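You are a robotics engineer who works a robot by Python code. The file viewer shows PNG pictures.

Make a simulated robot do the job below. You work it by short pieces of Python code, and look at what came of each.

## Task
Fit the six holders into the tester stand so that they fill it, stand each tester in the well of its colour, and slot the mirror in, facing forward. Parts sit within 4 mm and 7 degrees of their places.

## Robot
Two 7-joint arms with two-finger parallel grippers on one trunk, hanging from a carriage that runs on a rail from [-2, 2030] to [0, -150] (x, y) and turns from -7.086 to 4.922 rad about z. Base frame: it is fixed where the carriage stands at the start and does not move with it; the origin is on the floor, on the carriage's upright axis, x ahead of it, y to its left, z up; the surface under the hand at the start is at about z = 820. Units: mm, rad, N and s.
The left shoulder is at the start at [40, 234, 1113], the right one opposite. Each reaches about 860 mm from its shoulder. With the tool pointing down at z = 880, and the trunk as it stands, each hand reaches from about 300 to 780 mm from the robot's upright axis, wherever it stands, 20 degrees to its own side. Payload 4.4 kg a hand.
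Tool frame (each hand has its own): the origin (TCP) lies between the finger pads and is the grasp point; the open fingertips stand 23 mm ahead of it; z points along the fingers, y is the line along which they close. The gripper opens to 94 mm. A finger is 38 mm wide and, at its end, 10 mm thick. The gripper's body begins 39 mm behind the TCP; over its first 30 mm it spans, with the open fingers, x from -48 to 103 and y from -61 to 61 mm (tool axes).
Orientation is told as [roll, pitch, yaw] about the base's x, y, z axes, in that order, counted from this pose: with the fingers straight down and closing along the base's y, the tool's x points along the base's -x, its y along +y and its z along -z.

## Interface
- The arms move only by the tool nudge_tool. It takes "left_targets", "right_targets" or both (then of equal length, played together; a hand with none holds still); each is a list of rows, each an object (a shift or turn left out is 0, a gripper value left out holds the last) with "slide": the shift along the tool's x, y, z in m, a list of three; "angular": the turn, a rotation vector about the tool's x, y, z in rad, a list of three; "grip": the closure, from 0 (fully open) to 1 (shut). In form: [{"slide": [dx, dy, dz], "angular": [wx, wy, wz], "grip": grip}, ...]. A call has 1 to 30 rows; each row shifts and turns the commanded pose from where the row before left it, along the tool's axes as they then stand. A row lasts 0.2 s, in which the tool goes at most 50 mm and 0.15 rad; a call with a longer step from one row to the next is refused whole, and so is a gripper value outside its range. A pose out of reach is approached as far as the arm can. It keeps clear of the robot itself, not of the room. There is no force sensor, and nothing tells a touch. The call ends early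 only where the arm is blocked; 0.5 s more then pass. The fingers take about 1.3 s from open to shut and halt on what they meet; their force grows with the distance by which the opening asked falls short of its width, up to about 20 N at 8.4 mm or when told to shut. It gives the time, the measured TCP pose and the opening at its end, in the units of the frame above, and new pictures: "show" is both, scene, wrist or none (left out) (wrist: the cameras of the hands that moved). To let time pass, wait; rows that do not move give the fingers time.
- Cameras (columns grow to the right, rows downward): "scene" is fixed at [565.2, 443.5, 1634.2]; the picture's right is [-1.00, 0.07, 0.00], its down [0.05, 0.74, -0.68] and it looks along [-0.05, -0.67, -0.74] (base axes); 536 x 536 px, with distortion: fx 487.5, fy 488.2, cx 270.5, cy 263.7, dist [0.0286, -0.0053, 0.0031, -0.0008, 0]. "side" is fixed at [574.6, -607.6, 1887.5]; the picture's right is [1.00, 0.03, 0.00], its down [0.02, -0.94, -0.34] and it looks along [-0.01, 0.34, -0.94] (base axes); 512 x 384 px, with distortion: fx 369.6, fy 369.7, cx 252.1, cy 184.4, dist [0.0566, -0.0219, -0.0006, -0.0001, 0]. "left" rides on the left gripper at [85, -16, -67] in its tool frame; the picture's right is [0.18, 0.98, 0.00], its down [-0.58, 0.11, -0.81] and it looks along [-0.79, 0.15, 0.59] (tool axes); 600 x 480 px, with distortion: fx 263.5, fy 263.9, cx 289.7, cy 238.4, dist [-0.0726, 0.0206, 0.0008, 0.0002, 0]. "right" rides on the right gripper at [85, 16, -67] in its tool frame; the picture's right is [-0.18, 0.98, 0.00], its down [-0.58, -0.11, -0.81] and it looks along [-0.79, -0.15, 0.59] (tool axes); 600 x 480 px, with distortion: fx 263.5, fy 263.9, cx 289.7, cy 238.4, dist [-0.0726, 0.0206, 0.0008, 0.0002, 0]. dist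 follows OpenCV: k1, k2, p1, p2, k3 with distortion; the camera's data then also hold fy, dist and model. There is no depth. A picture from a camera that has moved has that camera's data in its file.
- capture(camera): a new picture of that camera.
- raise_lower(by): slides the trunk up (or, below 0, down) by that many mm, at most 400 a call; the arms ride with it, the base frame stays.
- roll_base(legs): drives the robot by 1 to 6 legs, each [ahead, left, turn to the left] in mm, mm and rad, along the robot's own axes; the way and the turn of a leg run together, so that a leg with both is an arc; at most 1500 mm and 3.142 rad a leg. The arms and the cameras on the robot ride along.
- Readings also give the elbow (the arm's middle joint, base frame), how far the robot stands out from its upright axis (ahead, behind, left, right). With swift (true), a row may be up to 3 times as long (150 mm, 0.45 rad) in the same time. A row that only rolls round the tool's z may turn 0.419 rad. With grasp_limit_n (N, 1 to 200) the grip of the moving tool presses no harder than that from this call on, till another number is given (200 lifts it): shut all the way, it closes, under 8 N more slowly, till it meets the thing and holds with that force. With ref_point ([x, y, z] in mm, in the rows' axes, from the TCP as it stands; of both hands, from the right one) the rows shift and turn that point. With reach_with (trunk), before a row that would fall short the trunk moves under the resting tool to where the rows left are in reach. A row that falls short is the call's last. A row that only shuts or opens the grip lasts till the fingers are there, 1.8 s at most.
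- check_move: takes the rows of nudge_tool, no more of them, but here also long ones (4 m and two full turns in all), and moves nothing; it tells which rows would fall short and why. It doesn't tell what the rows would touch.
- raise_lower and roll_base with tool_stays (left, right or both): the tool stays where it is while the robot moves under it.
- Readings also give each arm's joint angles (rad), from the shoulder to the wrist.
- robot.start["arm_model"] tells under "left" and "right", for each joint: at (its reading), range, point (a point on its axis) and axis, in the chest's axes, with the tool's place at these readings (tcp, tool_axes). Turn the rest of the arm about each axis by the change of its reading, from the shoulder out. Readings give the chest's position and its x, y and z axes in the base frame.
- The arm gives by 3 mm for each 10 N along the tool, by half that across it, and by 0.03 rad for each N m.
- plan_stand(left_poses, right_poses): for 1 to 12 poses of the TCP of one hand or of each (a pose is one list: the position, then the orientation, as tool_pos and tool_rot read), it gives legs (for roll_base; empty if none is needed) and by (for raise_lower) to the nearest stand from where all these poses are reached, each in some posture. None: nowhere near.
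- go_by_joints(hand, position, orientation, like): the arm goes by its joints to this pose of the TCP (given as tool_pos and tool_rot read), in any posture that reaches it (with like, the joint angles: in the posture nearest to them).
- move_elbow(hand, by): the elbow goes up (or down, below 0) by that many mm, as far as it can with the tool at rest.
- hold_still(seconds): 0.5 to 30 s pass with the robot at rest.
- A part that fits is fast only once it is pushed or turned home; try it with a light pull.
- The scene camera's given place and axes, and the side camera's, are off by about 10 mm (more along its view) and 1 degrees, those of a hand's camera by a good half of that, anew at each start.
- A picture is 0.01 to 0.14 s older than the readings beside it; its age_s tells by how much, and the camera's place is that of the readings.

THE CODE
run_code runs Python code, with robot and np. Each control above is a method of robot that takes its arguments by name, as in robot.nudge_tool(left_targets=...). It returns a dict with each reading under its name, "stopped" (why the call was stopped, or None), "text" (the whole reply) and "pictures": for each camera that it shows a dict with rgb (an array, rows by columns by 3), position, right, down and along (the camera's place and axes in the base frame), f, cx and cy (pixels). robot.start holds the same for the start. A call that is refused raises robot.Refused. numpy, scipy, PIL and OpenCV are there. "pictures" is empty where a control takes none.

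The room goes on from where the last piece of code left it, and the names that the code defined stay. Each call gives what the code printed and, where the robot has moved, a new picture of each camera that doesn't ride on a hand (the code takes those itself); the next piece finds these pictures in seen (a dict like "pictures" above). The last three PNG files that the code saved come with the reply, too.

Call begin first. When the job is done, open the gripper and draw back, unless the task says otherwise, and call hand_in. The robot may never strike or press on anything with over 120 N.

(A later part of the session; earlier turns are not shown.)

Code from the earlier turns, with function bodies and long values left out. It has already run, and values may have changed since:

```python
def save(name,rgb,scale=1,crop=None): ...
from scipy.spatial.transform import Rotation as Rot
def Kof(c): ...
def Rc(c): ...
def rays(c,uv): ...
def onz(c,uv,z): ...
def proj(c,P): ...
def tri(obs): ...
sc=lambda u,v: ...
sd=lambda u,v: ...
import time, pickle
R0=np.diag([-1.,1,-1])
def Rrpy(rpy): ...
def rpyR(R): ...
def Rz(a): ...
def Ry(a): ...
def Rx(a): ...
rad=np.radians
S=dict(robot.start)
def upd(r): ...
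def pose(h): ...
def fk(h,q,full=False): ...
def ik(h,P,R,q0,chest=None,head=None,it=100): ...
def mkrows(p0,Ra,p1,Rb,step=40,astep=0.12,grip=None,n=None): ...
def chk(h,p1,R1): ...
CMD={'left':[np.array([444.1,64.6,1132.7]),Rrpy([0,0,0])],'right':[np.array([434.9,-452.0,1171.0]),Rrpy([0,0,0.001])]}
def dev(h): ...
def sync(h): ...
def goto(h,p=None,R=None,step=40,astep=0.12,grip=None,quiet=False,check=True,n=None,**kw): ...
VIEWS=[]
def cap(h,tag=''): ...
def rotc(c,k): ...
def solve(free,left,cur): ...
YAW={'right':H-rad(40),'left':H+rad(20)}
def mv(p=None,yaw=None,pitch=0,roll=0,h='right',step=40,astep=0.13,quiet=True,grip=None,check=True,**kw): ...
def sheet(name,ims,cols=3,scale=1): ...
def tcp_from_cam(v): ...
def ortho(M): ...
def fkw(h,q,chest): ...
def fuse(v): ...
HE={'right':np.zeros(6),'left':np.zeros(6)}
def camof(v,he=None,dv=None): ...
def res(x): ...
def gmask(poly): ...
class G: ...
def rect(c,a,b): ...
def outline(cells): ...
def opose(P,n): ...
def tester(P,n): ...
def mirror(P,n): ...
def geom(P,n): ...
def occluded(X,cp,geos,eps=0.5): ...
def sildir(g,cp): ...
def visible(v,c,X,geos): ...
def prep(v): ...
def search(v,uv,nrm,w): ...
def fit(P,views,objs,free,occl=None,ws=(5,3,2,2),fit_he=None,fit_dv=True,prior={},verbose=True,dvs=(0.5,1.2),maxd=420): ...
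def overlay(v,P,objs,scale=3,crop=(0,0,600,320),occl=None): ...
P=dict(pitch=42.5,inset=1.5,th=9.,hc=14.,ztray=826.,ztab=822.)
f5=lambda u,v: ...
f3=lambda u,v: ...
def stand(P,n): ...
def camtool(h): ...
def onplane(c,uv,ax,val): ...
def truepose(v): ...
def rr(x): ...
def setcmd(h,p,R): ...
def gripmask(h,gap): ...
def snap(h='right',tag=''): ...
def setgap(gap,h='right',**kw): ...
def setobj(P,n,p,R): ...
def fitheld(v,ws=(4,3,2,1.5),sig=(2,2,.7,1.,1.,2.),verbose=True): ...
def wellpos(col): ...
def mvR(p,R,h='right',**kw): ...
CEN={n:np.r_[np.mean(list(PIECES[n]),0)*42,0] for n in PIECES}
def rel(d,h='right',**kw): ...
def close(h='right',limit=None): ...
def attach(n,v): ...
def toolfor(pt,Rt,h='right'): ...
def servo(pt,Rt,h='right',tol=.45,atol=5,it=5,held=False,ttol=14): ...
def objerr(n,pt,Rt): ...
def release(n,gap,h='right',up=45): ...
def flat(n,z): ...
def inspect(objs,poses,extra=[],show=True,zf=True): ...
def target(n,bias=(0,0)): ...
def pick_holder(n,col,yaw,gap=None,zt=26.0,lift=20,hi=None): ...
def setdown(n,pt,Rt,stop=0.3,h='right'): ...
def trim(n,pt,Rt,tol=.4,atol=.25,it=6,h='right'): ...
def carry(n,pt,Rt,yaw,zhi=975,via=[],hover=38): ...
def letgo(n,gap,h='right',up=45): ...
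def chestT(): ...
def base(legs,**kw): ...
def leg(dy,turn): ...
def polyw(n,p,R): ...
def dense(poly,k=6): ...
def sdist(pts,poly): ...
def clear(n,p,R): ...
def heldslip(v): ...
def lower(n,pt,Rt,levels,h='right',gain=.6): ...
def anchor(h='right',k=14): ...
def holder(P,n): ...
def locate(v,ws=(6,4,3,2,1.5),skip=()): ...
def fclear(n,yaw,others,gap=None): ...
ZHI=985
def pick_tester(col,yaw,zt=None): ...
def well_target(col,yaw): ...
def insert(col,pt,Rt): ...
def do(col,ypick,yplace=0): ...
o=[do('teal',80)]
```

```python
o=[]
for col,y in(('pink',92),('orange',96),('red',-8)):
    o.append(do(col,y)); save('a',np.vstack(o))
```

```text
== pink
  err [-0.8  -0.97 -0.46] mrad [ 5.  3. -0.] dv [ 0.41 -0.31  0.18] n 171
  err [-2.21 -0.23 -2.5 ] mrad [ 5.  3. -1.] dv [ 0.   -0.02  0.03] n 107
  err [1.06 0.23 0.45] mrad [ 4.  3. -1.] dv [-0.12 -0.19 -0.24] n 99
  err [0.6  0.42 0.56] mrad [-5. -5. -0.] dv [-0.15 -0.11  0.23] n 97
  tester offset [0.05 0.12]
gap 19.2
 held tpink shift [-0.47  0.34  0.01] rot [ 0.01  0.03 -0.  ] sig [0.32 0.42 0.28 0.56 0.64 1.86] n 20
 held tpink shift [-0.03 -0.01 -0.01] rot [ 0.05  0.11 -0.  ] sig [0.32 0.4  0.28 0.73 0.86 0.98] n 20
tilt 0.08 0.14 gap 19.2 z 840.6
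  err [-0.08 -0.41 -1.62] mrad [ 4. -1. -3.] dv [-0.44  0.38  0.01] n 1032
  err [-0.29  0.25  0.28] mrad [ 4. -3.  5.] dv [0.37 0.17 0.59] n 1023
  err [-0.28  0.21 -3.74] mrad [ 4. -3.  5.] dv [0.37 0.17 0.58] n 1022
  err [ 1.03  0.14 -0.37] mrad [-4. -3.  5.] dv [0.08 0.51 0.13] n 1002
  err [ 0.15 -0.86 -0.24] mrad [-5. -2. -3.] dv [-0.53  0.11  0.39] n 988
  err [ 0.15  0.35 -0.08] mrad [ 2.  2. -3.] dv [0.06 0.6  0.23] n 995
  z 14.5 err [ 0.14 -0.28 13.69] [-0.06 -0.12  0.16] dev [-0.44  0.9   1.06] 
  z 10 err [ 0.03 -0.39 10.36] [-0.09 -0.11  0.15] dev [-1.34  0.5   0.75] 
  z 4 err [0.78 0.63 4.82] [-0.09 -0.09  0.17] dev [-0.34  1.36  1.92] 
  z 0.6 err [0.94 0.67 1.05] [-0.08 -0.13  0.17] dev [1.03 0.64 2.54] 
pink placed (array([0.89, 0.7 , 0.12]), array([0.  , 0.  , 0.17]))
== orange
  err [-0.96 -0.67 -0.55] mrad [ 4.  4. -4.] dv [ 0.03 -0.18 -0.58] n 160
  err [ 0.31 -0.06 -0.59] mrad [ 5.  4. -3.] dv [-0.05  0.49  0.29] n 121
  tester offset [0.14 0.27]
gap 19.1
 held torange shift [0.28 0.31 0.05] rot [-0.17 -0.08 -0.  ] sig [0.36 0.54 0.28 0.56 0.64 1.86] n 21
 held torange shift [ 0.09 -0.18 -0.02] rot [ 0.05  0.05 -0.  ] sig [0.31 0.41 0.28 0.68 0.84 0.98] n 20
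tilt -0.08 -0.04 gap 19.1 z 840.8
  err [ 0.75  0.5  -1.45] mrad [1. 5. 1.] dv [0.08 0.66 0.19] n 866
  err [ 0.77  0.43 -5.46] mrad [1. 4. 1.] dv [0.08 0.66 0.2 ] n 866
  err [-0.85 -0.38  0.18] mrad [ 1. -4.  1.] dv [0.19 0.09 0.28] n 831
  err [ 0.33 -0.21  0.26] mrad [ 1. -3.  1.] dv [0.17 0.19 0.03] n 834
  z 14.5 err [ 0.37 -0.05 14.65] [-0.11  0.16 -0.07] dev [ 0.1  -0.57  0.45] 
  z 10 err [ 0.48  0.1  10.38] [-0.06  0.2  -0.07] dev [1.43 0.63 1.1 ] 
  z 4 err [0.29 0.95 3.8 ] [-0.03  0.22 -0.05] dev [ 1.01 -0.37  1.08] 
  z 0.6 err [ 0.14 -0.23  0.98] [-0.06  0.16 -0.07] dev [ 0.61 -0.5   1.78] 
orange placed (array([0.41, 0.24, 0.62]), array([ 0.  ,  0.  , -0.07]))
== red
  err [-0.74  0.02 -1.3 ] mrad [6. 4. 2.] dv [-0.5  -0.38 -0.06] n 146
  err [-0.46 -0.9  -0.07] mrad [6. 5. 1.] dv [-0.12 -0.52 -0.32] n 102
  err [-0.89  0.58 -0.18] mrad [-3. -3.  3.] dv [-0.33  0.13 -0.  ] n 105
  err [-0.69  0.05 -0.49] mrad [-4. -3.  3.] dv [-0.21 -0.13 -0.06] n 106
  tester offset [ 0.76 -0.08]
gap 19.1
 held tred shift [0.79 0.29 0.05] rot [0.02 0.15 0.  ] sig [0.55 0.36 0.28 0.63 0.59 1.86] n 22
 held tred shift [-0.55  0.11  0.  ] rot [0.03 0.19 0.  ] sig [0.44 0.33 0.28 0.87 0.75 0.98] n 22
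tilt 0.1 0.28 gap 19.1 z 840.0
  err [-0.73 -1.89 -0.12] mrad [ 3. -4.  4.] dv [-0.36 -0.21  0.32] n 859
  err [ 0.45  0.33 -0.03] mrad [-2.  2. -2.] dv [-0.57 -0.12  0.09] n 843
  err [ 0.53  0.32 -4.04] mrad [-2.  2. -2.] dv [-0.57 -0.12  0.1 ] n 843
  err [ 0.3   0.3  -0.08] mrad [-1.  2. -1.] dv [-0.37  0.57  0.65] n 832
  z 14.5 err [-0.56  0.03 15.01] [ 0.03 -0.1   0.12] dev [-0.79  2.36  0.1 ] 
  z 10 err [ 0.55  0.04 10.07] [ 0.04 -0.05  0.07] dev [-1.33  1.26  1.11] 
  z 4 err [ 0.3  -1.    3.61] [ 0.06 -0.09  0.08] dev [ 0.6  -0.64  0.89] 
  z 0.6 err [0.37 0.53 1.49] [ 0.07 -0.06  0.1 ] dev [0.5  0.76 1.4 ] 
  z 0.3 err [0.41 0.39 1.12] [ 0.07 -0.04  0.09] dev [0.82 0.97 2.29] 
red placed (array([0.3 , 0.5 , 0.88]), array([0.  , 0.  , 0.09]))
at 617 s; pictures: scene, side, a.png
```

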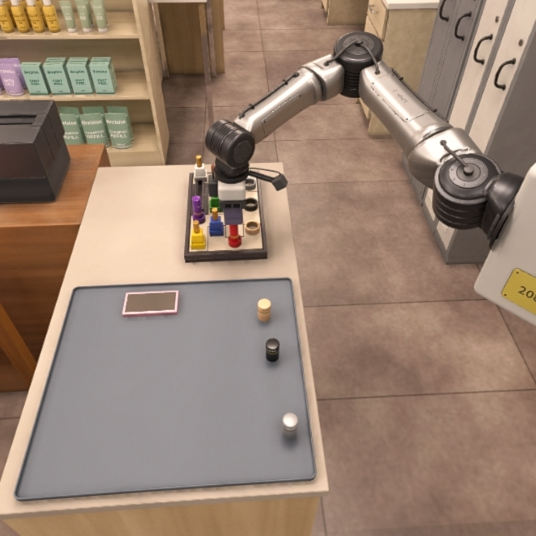

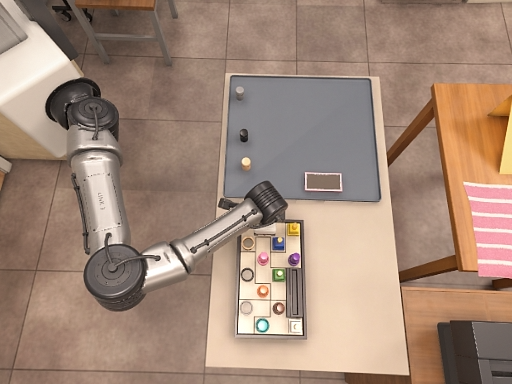

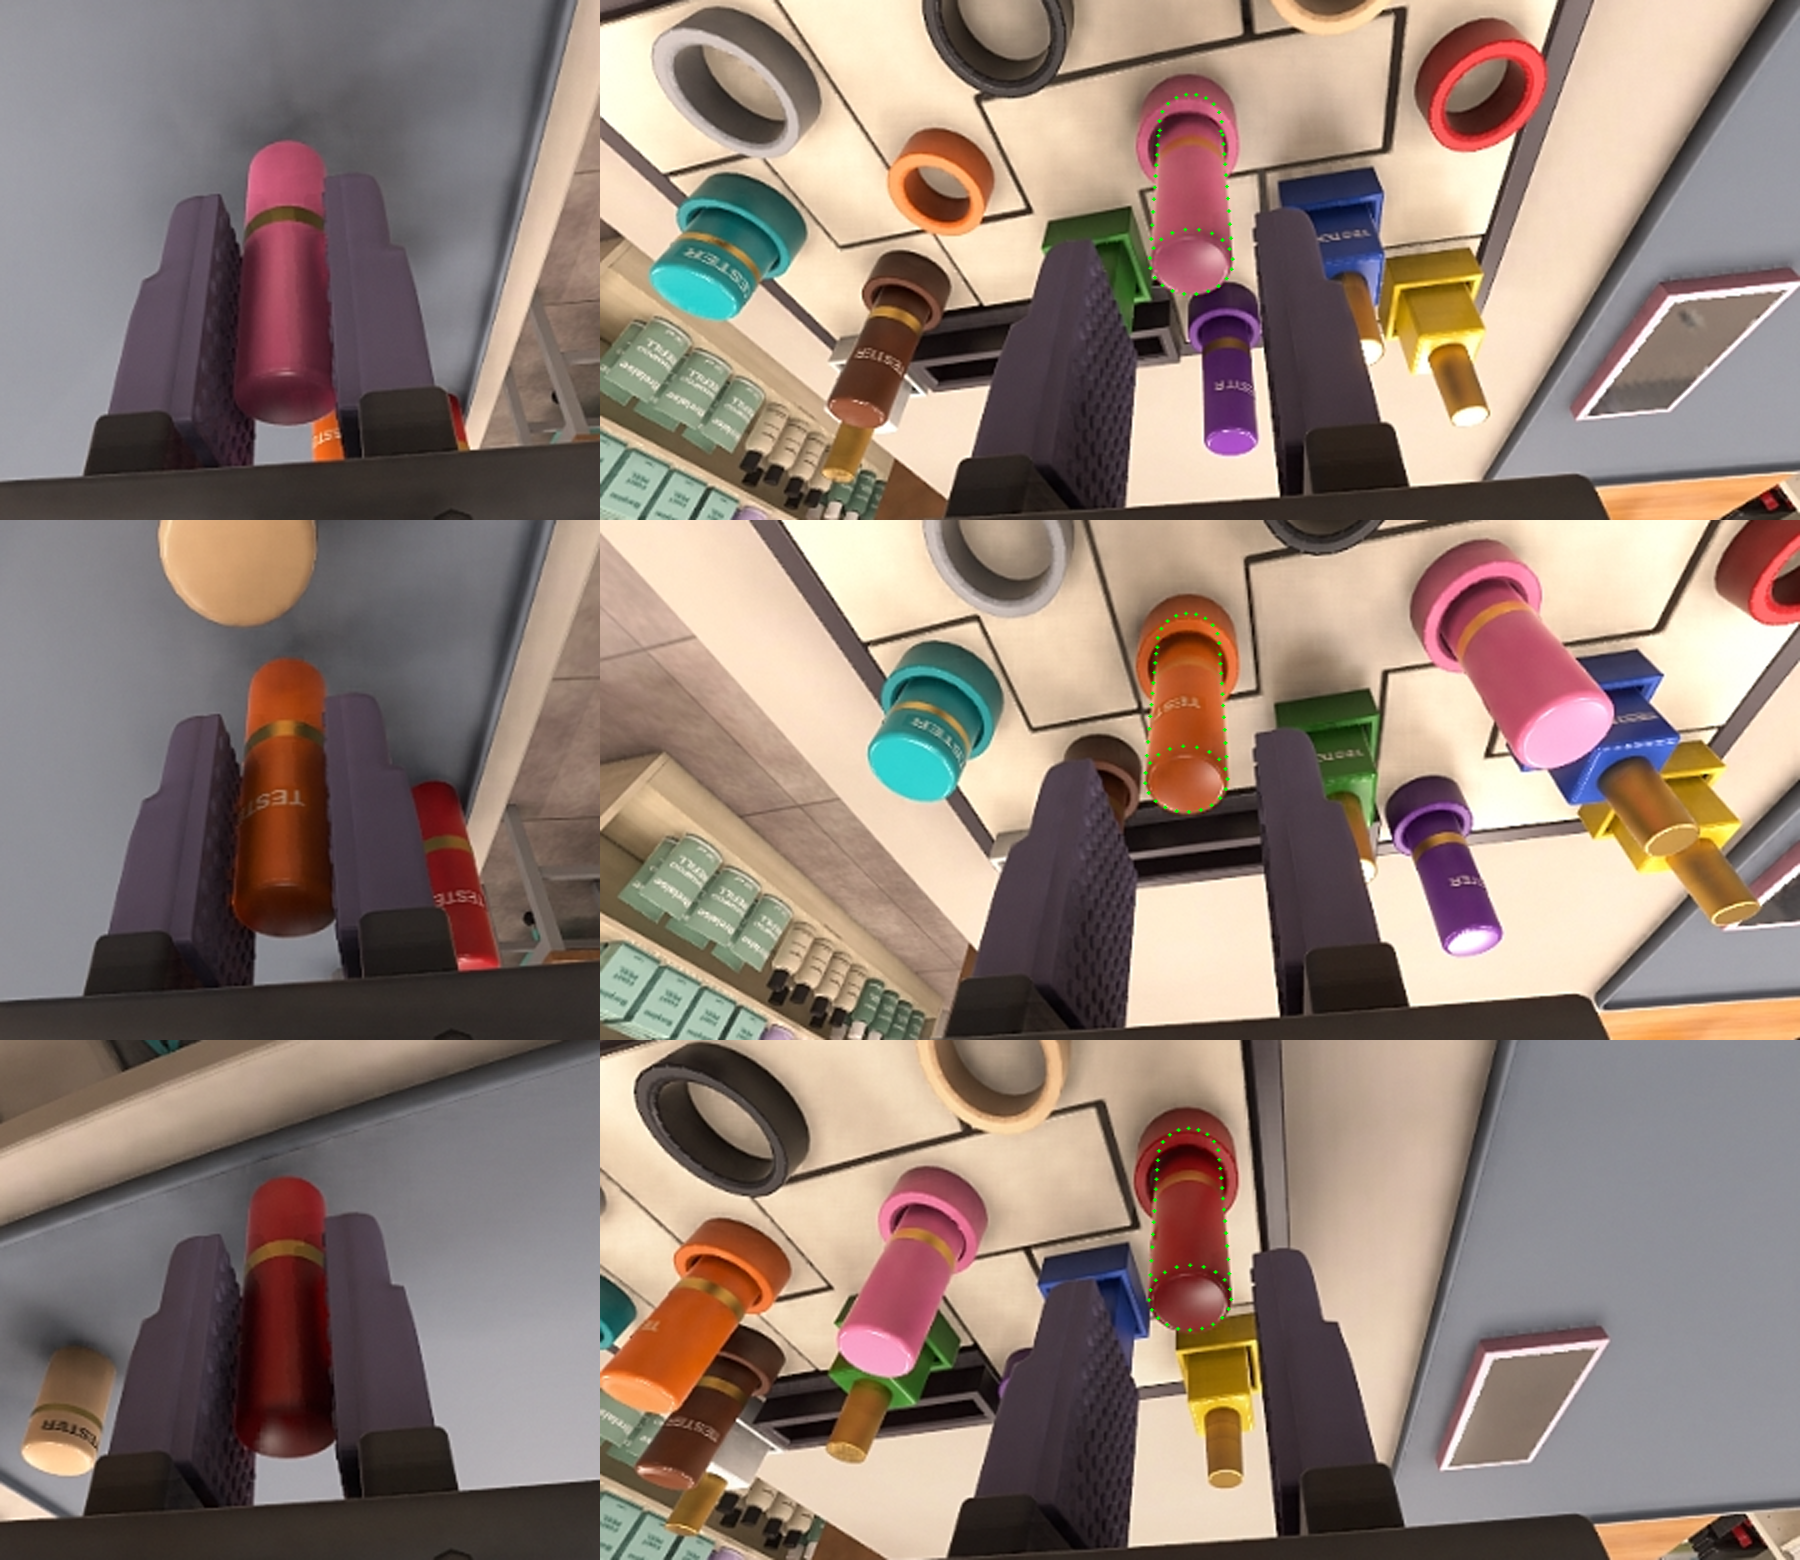

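```python
o=[]
for col,y in(('beige',90),('black',90),('gray',90)):
    o.append(do(col,y)); save('a',np.vstack(o))
pickle.dump((P,HE),open('state.pkl','wb'))
```

```text
== beige
  err [-0.17 -1.47 -0.7 ] mrad [-0.  1. -4.] dv [ 0.39 -0.13 -0.24] n 87
  err [-0.95 -1.25 -1.12] mrad [-0.  3. -2.] dv [-0.09 -0.09  0.  ] n 64
  err [-0.8   0.13 -0.47] mrad [-0.  3. -3.] dv [ 0.06 -0.41 -0.3 ] n 64
  err [-0.84  0.01 -0.62] mrad [-0.  3. -4.] dv [ 0.07 -0.36 -0.26] n 64
  err [-0.32 -0.25  0.61] mrad [0. 3. 5.] dv [-0.44 -0.11  0.17] n 63
  tester offset [0.04 0.13]
gap 24.7
 held tbeige shift [ 0.34  0.42 -0.04] rot [ 0.13  0.02 -0.  ] sig [0.34 0.42 0.29 0.6  0.64 1.86] n 22
 held tbeige shift [ 0.04  0.11 -0.02] rot [ 0.14 -0.06  0.  ] sig [0.35 0.41 0.28 0.77 0.83 0.98] n 22
tilt 0.28 -0.09 gap 24.7 z 840.2
  err [-1.38 -0.07 -0.93] mrad [ 4.  2. -1.] dv [-0.18 -0.24  0.08] n 806
  err [-0.63 -0.05 -0.25] mrad [ 4.  2. -1.] dv [-0.21 -0.42 -0.11] n 797
  err [-0.64 -0.03 -4.25] mrad [ 4.  2. -1.] dv [-0.22 -0.42 -0.11] n 797
  err [-0.52 -0.85  0.03] mrad [-6.  3. -2.] dv [-0.3   0.04  0.88] n 772
  err [ 0.26 -0.22  0.1 ] mrad [-5.  3. -1.] dv [-0.48 -0.28 -0.01] n 767
  z 14.5 err [-0.89  0.31 13.75] [ 0.3  -0.16  0.09] dev [ 1.09  0.64 -1.07] 
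  z 10 err [ 0.37  0.5  10.5 ] [ 0.31 -0.13  0.13] dev [2.26 0.73 0.88] 
  z 4 err [-0.17 -0.58  3.  ] [ 0.31 -0.18  0.15] dev [ 1.48  0.33 -0.31] 
  z 0.6 err [-0.01 -0.4   1.51] [ 0.29 -0.14  0.12] dev [1.38 0.48 1.49] 
  z 0.3 err [-0.65  0.36  0.91] [ 0.22 -0.17  0.09] dev [0.78 1.24 1.2 ] 
beige placed (array([-0.75,  0.22,  0.44]), array([0.  , 0.  , 0.09]))
== black
  err [-1.75 -1.72  1.7 ] mrad [ 5.  2. -4.] dv [ 0.08 -0.6  -0.37] n 62
  err [-0.4   0.99 -1.34] mrad [-4.  4.  5.] dv [-0.18 -0.06 -0.18] n 64
  err [-0.02  0.97 -2.11] mrad [-4.  2.  4.] dv [ 0.47  0.01 -0.14] n 54
  err [-0.12  0.02 -0.95] mrad [-4.  3.  6.] dv [-0.14 -0.14 -0.37] n 54
  tester offset [0.03 0.07]
gap 24.9
 held tblack shift [-0.09 -0.5   0.02] rot [-0.08 -0.02  0.  ] sig [0.33 0.43 0.28 0.61 0.65 1.86] n 23
right at [525.9 -77.  883.7] yaw 90.0 dev [ 3.09  2.   -2.35] rot dev [-1. -1. -2.] gap 24.9 q [ 1.06  1.38 -1.22  2.24  1.4  -1.51  0.04] chest z 1113.0
 held tblack shift [-0.02 -0.07  0.02] rot [-0.12 -0.    0.  ] sig [0.33 0.41 0.28 0.76 0.86 0.98] n 23
tilt -0.18 -0.03 gap 24.9 z 839.2
  err [-1.12 -1.67  0.17] mrad [-3. -3. -4.] dv [-0.55  0.24 -0.11] n 835
  err [-1.22 -0.15 -0.02] mrad [-2. -2.  4.] dv [-0.31  0.07 -0.14] n 818
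  err [-0.26 -0.19  0.09] mrad [-2. -2.  4.] dv [-0.14  0.24  0.12] n 817
  err [-0.25 -0.18 -3.91] mrad [-2. -2.  4.] dv [-0.14  0.24  0.11] n 817
  err [ 0.07 -0.06  0.58] mrad [-2. -2. -6.] dv [0.34 0.1  0.15] n 798
  z 14.5 err [-0.02 -0.93 14.75] [0.14 0.16 0.28] dev [ 1.68  1.09 -0.74] 
  z 10 err [-0.14  0.02  9.68] [0.11 0.13 0.24] dev [ 1.18  0.23 -0.39] 
  z 4 err [-0.05 -0.89  4.92] [0.15 0.1  0.27] dev [2.68 0.33 0.49] 
  z 0.6 err [-0.08  0.41  0.76] [0.15 0.2  0.26] dev [ 1.68 -0.    0.21] 
black placed (array([-0.43,  0.37,  1.09]), array([0.  , 0.  , 0.26]))
== gray
  err [-2.53 -0.06 -0.42] mrad [3. 1. 2.] dv [ 0.46 -0.12 -0.03] n 50
  err [-0.58  0.3   1.2 ] mrad [3. 2. 1.] dv [0.07 0.45 0.38] n 50
  err [ 1.72 -1.69  0.79] mrad [4. 1. 1.] dv [0.43 0.08 0.21] n 46
  err [-0.03 -0.07  0.41] mrad [-5.  2.  1.] dv [0.58 0.06 0.34] n 48
  tester offset [-0.24 -0.5 ]
gap 25.0
 held tgray shift [-0.72 -0.51 -0.05] rot [ 0.04 -0.01 -0.  ] sig [0.49 0.73 0.29 0.66 0.66 1.86] n 23
 held tgray shift [-0.26  0.01 -0.03] rot [ 0.09  0.02 -0.  ] sig [0.45 0.61 0.28 0.88 0.92 0.98] n 22
tilt 0.15 0.03 gap 25.0 z 841.1
  err [-2.07 -2.    1.18] mrad [ 0.  1. -4.] dv [-0.04 -0.06 -0.03] n 665
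  err [0.14 0.22 0.36] mrad [-1.  0. -4.] dv [-0.07  0.18 -0.19] n 640
  err [ 0.08  0.25 -3.65] mrad [-1. -0. -4.] dv [-0.08  0.18 -0.19] n 640
  err [ 0.45  0.14 -0.04] mrad [-1. -1.  5.] dv [-0.06 -0.35 -0.1 ] n 612
  z 14.5 err [ 0.24 -0.36 14.33] [ 0.04 -0.07 -0.31] dev [ 1.11  1.59 -2.29] 
  z 10 err [ 0.46 -0.17 10.16] [ 0.09 -0.02 -0.29] dev [ 2.21  0.97 -1.86] 
  z 4 err [0.43 0.   3.62] [ 0.03 -0.03 -0.29] dev [ 1.49  1.47 -1.5 ] 
right at [ 553.6 -585.   891.2] yaw -0.3 dev [ 3.35  1.77 -1.89] rot dev [-0.  0.  0.] gap 25.0 q [ 1.39  2.28 -1.73  1.61  1.68 -1.26  0.07] chest z 1112.2
  z 0.6 err [ 0.52 -0.01  1.11] [ 0.07 -0.01 -0.26] dev [ 3.35  1.77 -1.89] 
gray placed (array([ 0.15, -0.19,  1.05]), array([ 0.  ,  0.  , -0.26]))
at 689 s; pictures: scene, side, a.png
```

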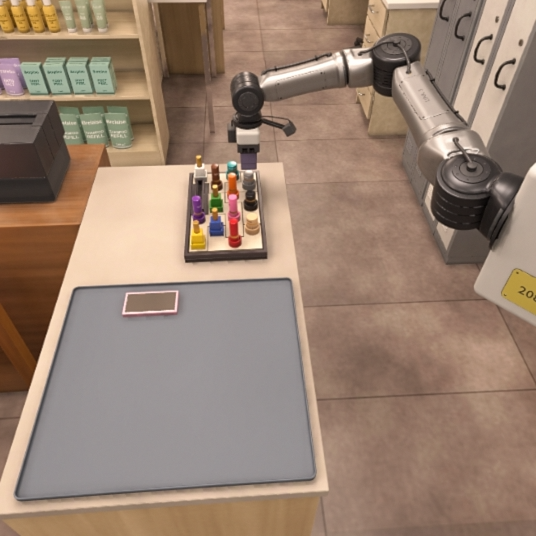

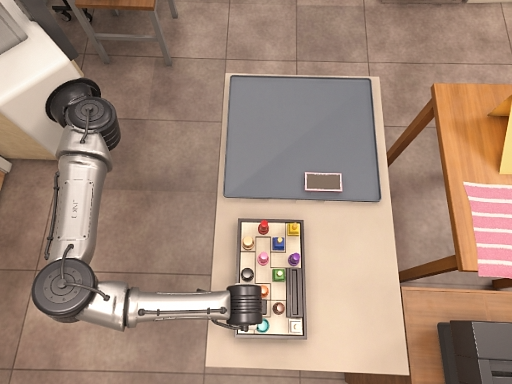

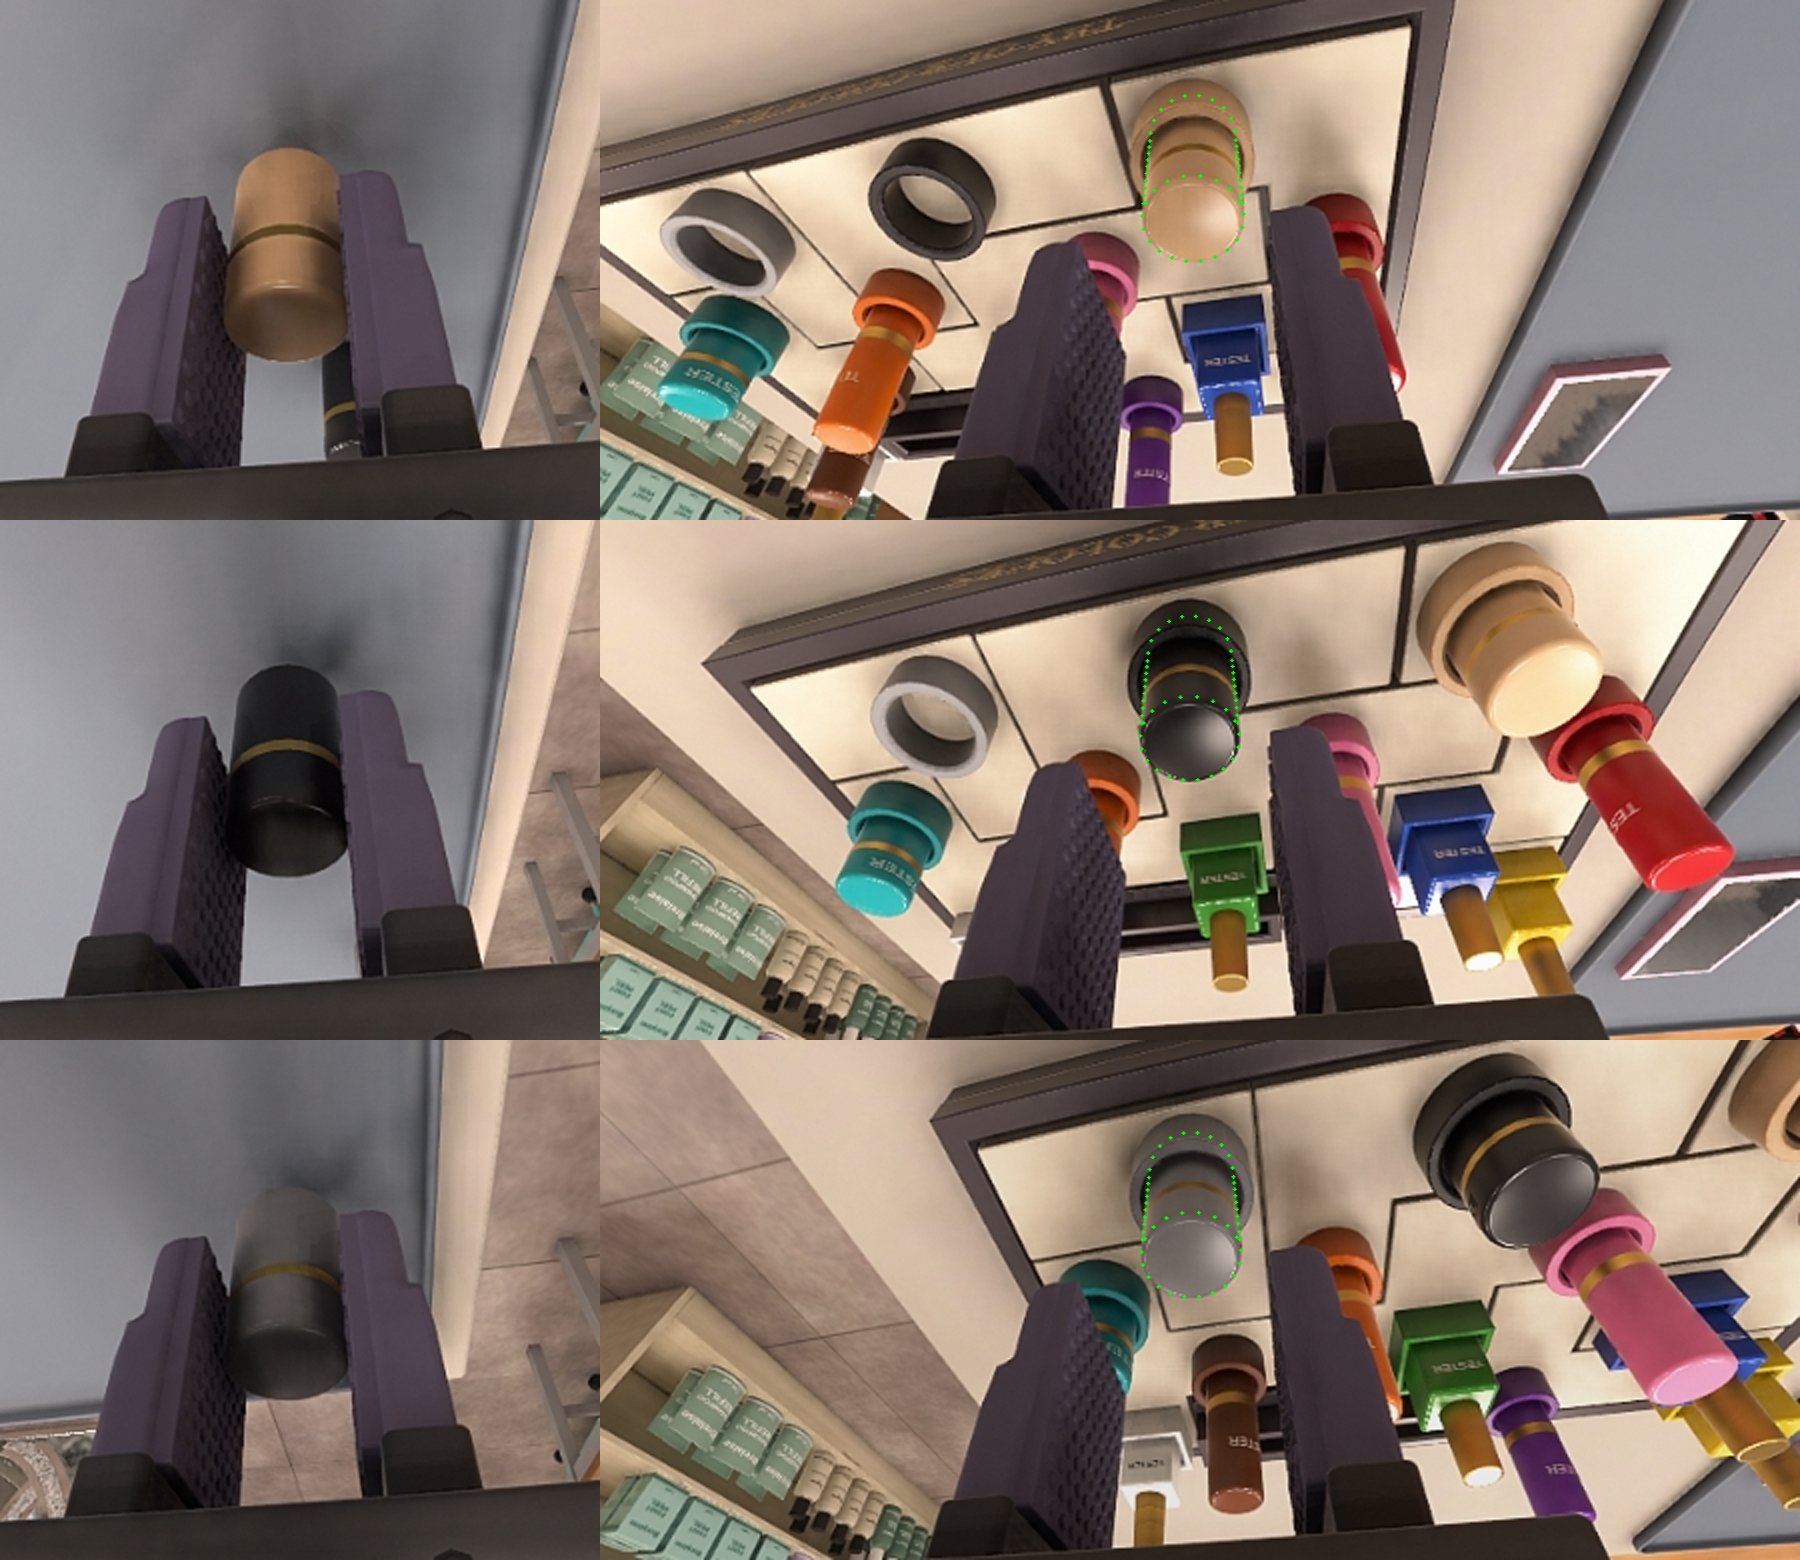

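```python
anchor(k=40)
p0=CMD['right'][0]; mv([p0[0],p0[1],990],0); mv([769,-219,975],0); setgap(76)
vs=[]
for p,y in [((769,-219,930),90),((769,-219,930),0)]:
    mv(p,y); vs.append(snap(tag='mirror'))
ks=['m.x','m.y','m.a','m.L','m.W','m.T']
fit(P,vs+[VIEWS[i] for i in(26,27,28)],['m'],ks,ws=(3,2,1.5)); print({k:round(float(P[k]),2) for k in ks})
save('a',np.vstack([overlay(v,P,['m'],2.5) for v in vs]))
RL1=np.array([[1,0,0],[0,0,1],[0,-1,0.]]).T; RL2=Ry(-np.pi/2)@RL1
print(np.linalg.det(RL1))
for head,y0 in[(5,-140),(0,-140),(10,-140)]:
    ch=np.array([0,y0,1113.])
    for Rs,name in(((RL1,RL2),'cam far/up'),((Ry(np.pi)@RL1,Ry(np.pi)@RL2),'cam near/down')):
        q=np.array(S['left_joint angles']); R0_=Rz(rad(head+20))@R0; p0=ch*[1,1,0]+Rz(rad(head))@[380,230,1133]; out=[]
        for (pa,Ra,pb,Rb) in((p0,R0_,np.array([580,30,980.]),Rs[0]),(np.array([580,30,980.]),Rs[0],np.array([580,-70,950.]),Rs[0]),(np.array([580,-70,950.]),Rs[0],np.array([580,-70,950.]),Rs[1])):
            rv=Rot.from_matrix(Rb@Ra.T).as_rotvec(); em=0
            for t in np.linspace(0,1,20):
                q,e=ik('left',pa+(pb-pa)*t,Rot.from_rotvec(rv*t).as_matrix()@Ra,q,ch,rad(head)); em=max(em,e)
            out.append((round(em*300,1),q.round(2).tolist()))
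        print(head,y0,name,out)
    print(' right',[(round(ik('right',p,Rrpy([0,0,np.pi/2]),S['right_joint angles'],ch,rad(head))[1]*300,1)) for p in((580,-120,970),(678,-540,1000),(678,-540,905))])
```

```text
anchor [ 1.48  0.92 -0.6 ]
n 254 median |r| 0.112 last step 0.0
{'m.x': 769.05, 'm.y': -218.38, 'm.a': 0.16, 'm.L': 109.52, 'm.W': 57.58, 'm.T': 9.14}
1.0
5 -140 cam far/up [(np.float64(24.8), [1.15, 0.68, -1.28, 1.34, 2.86, -1.04, 3.0]), (np.float64(24.8), [1.15, 0.52, -1.35, 1.35, 2.86, -0.86, 3.0]), (np.float64(10.8), [0.97, 0.46, -1.02, 1.36, 2.48, -0.94, 1.71])]
5 -140 cam near/down [(np.float64(0.0), [0.99, 0.62, -0.95, 1.36, 2.56, -1.1, 0.15]), (np.float64(0.0), [0.97, 0.46, -1.02, 1.36, 2.48, -0.94, 0.14]), (np.float64(0.0), [0.83, 0.35, -0.73, 1.36, 2.19, -1.08, -1.28])]
 right [np.float64(0.0), np.float64(0.0), np.float64(0.0)]
0 -140 cam far/up [(np.float64(25.4), [1.09, 0.81, -1.22, 1.44, 2.86, -0.99, 3.0]), (np.float64(25.4), [1.1, 0.65, -1.31, 1.45, 2.86, -0.81, 3.0]), (np.float64(11.0), [0.91, 0.57, -0.96, 1.46, 2.48, -0.89, 1.73])]
0 -140 cam near/down [(np.float64(0.0), [0.95, 0.76, -0.95, 1.46, 2.63, -1.04, 0.12]), (np.float64(0.0), [0.95, 0.59, -1.03, 1.46, 2.55, -0.87, 0.11]), (np.float64(0.0), [0.79, 0.48, -0.72, 1.46, 2.23, -1.01, -1.27])]
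 right [np.float64(0.0), np.float64(0.0), np.float64(0.0)]
10 -140 cam far/up [(np.float64(23.6), [1.19, 0.54, -1.32, 1.23, 2.86, -1.09, 3.0]), (np.float64(23.6), [1.18, 0.39, -1.38, 1.24, 2.86, -0.91, 3.0]), (np.float64(10.1), [1.02, 0.34, -1.06, 1.26, 2.49, -0.99, 1.69])]
10 -140 cam near/down [(np.float64(0.0), [1.02, 0.48, -0.95, 1.26, 2.51, -1.17, 0.16]), (np.float64(0.0), [0.99, 0.32, -1.02, 1.26, 2.44, -1.01, 0.14]), (np.float64(0.0), [0.87, 0.23, -0.75, 1.26, 2.16, -1.14, -1.3])]
 right [np.float64(0.0), np.float64(0.0), np.float64(0.0)]
at 701 s; pictures: scene, side, a.png
```

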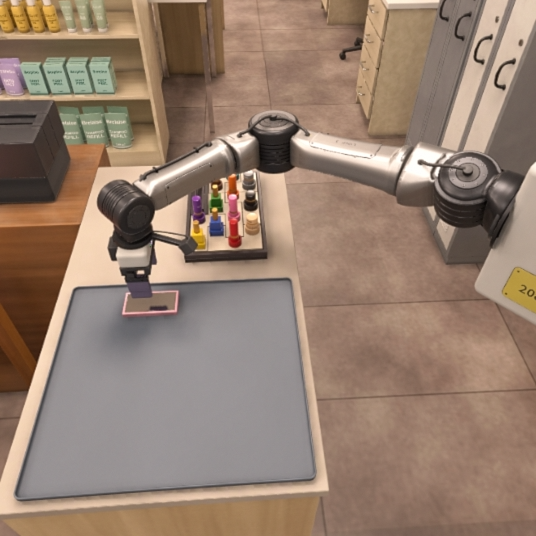

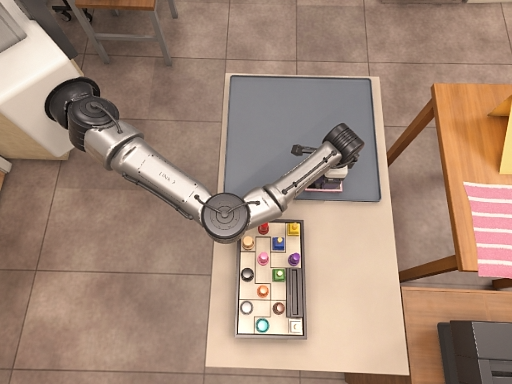

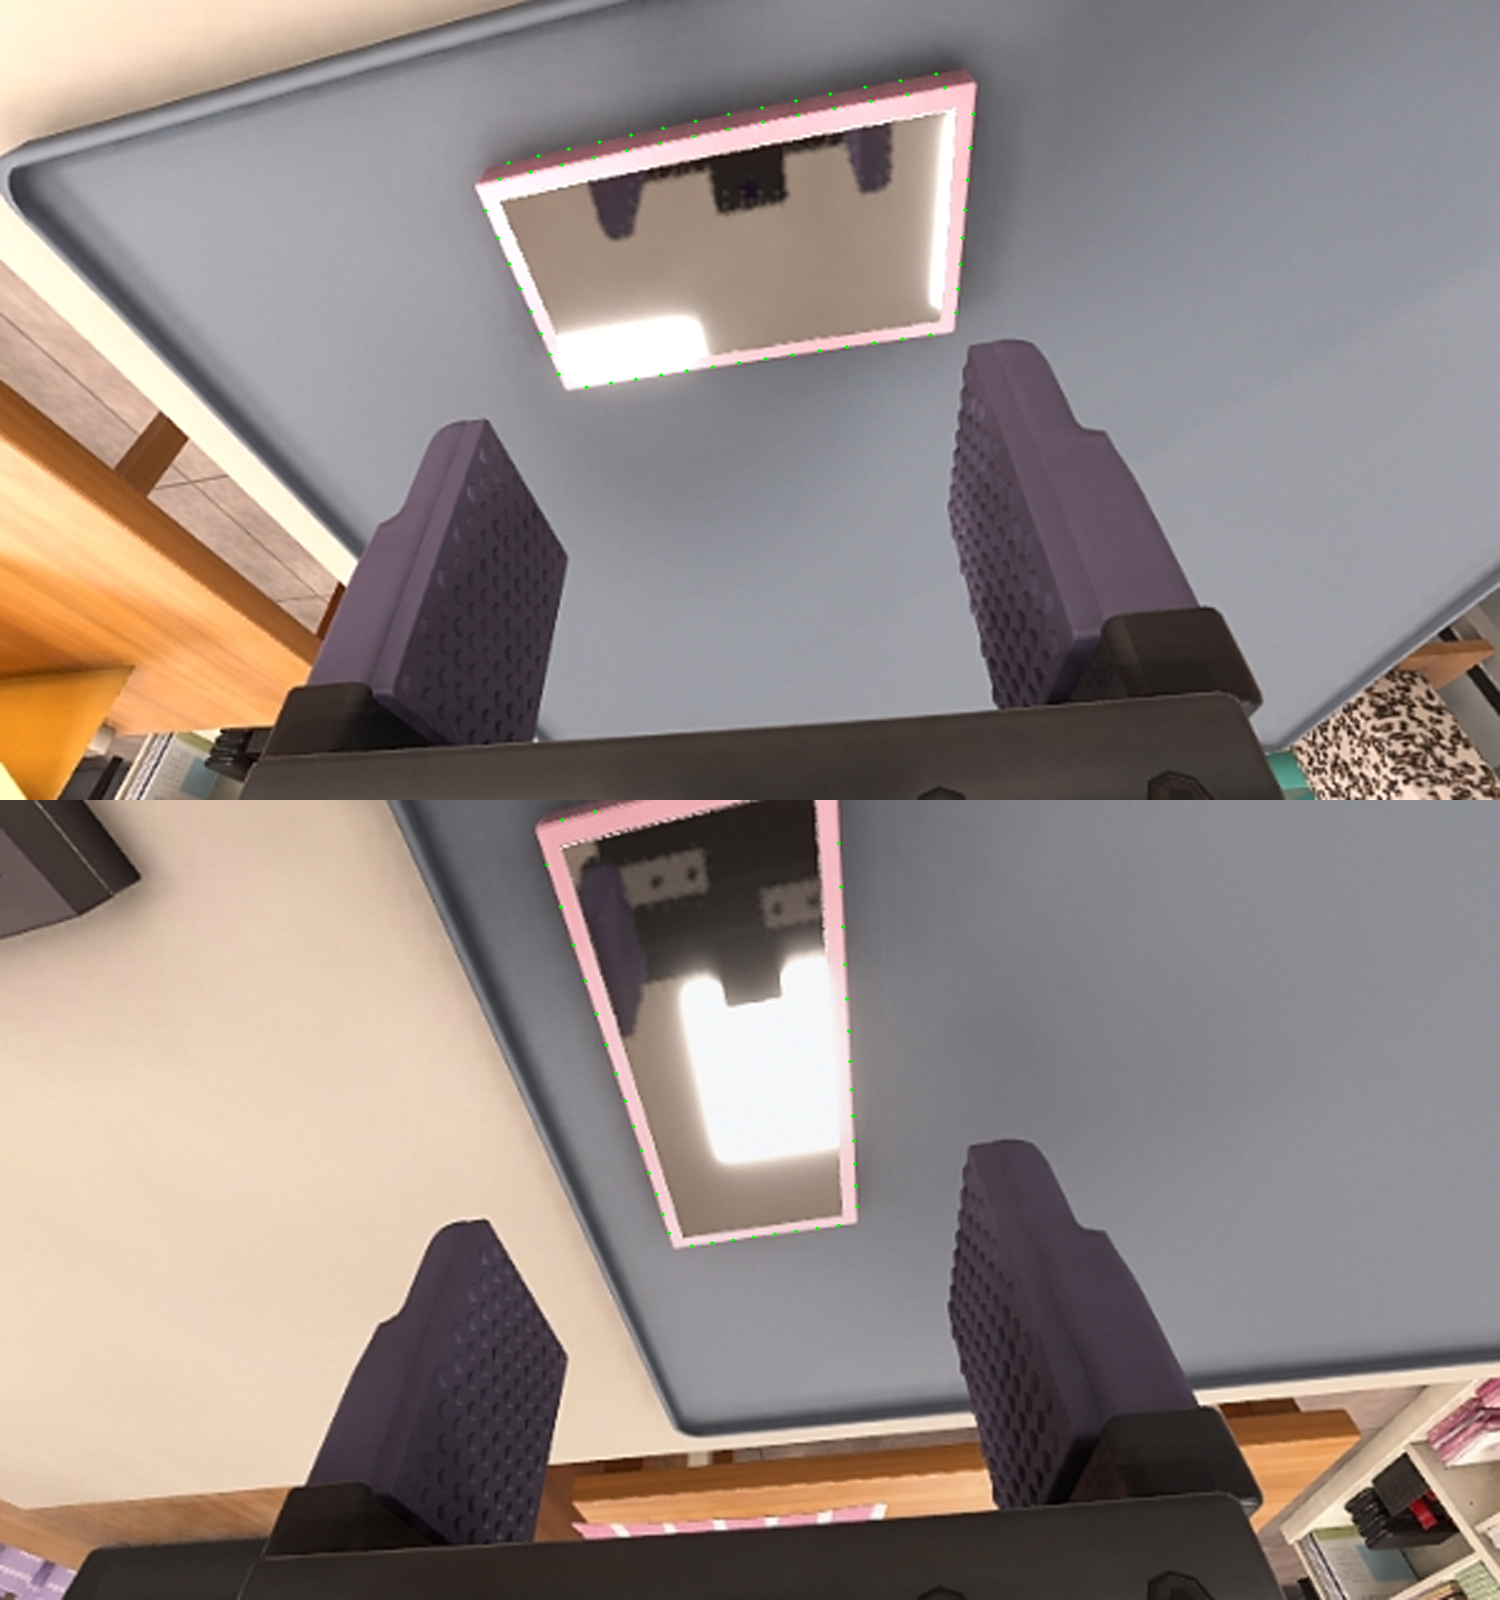

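```python
CEN['m']=np.zeros(3)
pm,Rm=opose(P,'m'); yaw=P['m.a']; Rt=Rrpy([0,0,rad(yaw)])
setgap(72)
mv(pm+[0,0,45],yaw,step=20); servo(pm+[0,0,45],Rt,tol=1.0,it=2,atol=8)
rel([0,0,-17],step=6); v=servo(pm+[0,0,28],Rt,tol=.8,it=2,atol=8)
p,R=truepose(v); rel([0,0,pm[2]+24.3-p[2]],step=2); v=snap(); p,R=locate(v); print(p-pm,dev('right')[0])
print('gap',close()); v=snap(); locate(v,skip=['m']); attach('m',v); fitheld(v,ws=(6,4,3,2),sig=(1.5,1.5,.5,.7,.7,2))
rel([0,0,12],step=4); v=snap(); fitheld(v,sig=(1,1,.5,2,2,1)); locate(v); print(opose(P,'m')[0],P['m.rx'],P['m.ry'],S['right_finger_gap'])
save('a',overlay(v,P,['m']))
```

```text
err [ 0.79 -0.15  2.18] mrad [-0.  3.  1.] dv [-0.06  0.76 -0.28] n 52
  err [-0.18 -0.91 -0.1 ] mrad [-0.  2.  0.] dv [-0.13  0.38 -0.42] n 52
  err [-1.01 -0.88 -1.16] mrad [1. 3. 0.] dv [ 0.48  0.16 -0.03] n 52
  err [0.53 0.4  0.11] mrad [-0.  3.  1.] dv [ 0.31  0.04 -0.13] n 52
[ 0.16  0.54 23.44] [ 0.72  2.05 -2.01]
gap 57.2
 held m shift [-0.07  0.25  0.2 ] rot [-0.13 -0.12 -0.07] sig [0.22 0.2  0.3  0.56 0.29 0.24] n 36
 held m shift [0.02 0.01 0.04] rot [-0.17 -0.01  0.  ] sig [0.21 0.2  0.31 0.87 0.3  0.24] n 36
[ 769.11 -218.9   837.97] -0.3038961104336232 -0.16942667423738736 57.2
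at 709 s; pictures: scene, side, a.png
```

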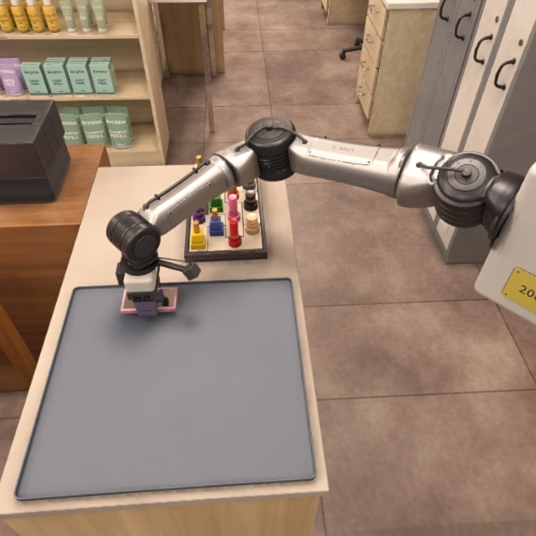

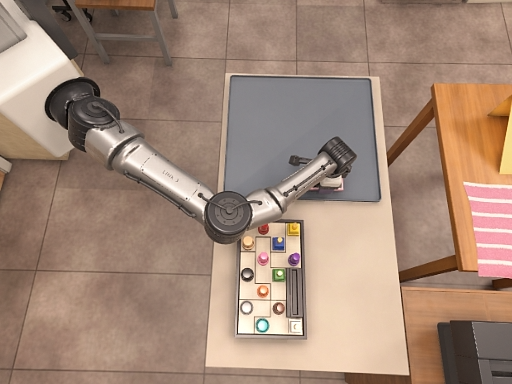

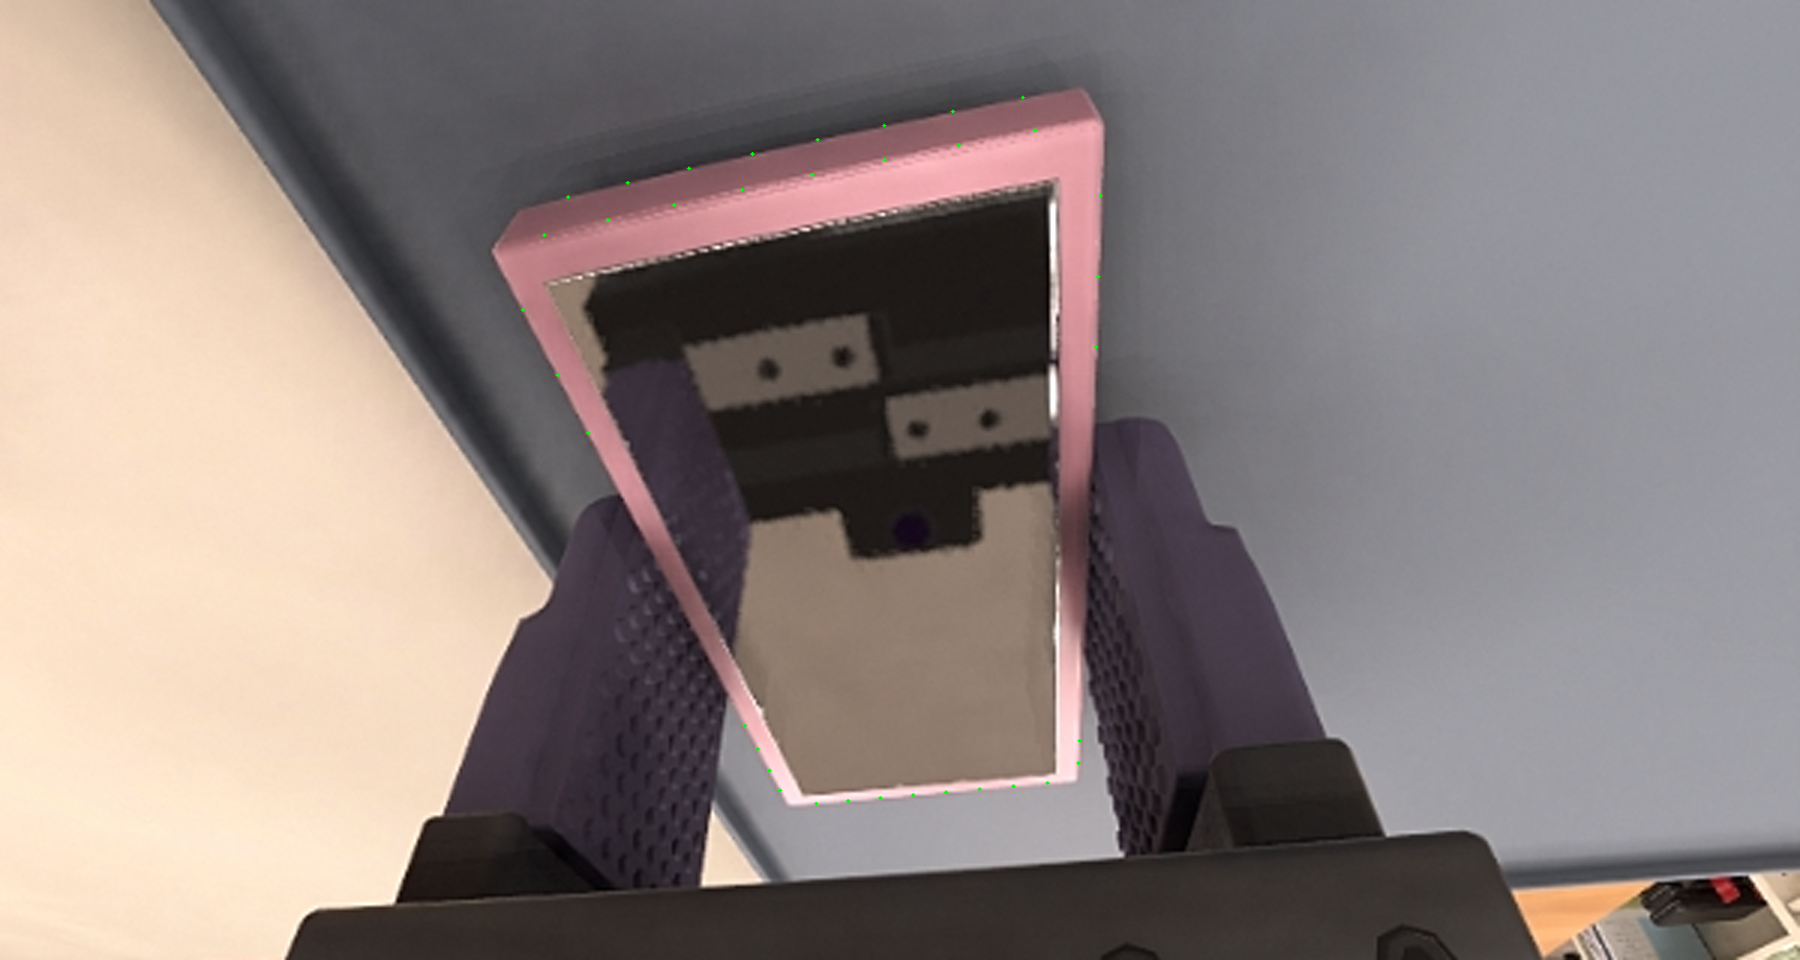

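```python
rel([0,0,60],step=15); mv([590,-125,1000],90,step=25,astep=.1)
c0,C0=chestT(); h0=np.arctan2(C0[1,0],C0[0,0])
r=upd(robot.roll_base(legs=leg(-85,-38),tool_stays='right')); print(r['text'])
c1,C1=chestT(); h1=np.arctan2(C1[1,0],C1[0,0]); dR=Rz(h1-h0); c0[2]=c1[2]=0
YAW['left']+=h1-h0; setcmd('left',c1+dR@(CMD['left'][0]-c0),dR@CMD['left'][1]); print(dev('left'),dev('right'))
v=snap(); print(heldslip(v)); save('a',overlay(v,P,[],2))
```

```text
t: 721.4
left_tool_pos: [357.7, 119.4, 1132.7]
left_tool_rot: [0.001, -0.001, 0.444]
left_finger_gap: 94.0
left_joint angles: [1.911, 0.951, -1.386, 2.164, 2.005, -1.829, 1.639]
left_elbow: [217.2, 397.2, 1195.5]
right_tool_pos: [590.3, -121.2, 999.5]
right_tool_rot: [0.001, 0.002, 1.568]
right_finger_gap: 57.2
right_joint angles: [1.47, 0.237, -1.257, 1.34, 1.403, -1.829, -0.41]
right_elbow: [435.3, -398.9, 1083.4]
trunk travel left (down, up): [-248.0, 522.0]
robot x, y, heading: [-1.4, -145.8, 0.094]
stands out: [642.0, 94.0, 592.0, 372.0]
chest position: [-0.5, -143.7, 1112.3]
chest axes: [[0.9957, 0.0925, -0.0001], [-0.0925, 0.9957, 0.0], [0.0001, 0.0001, 1.0]]
(array([ 1.22, -0.5 , -0.3 ]), array([ 0., -0.,  0.])) (array([ 0.3,  3.8, -0.5]), array([-0.,  0., -0.]))
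False
at 721 s; pictures: scene, side, a.png
```

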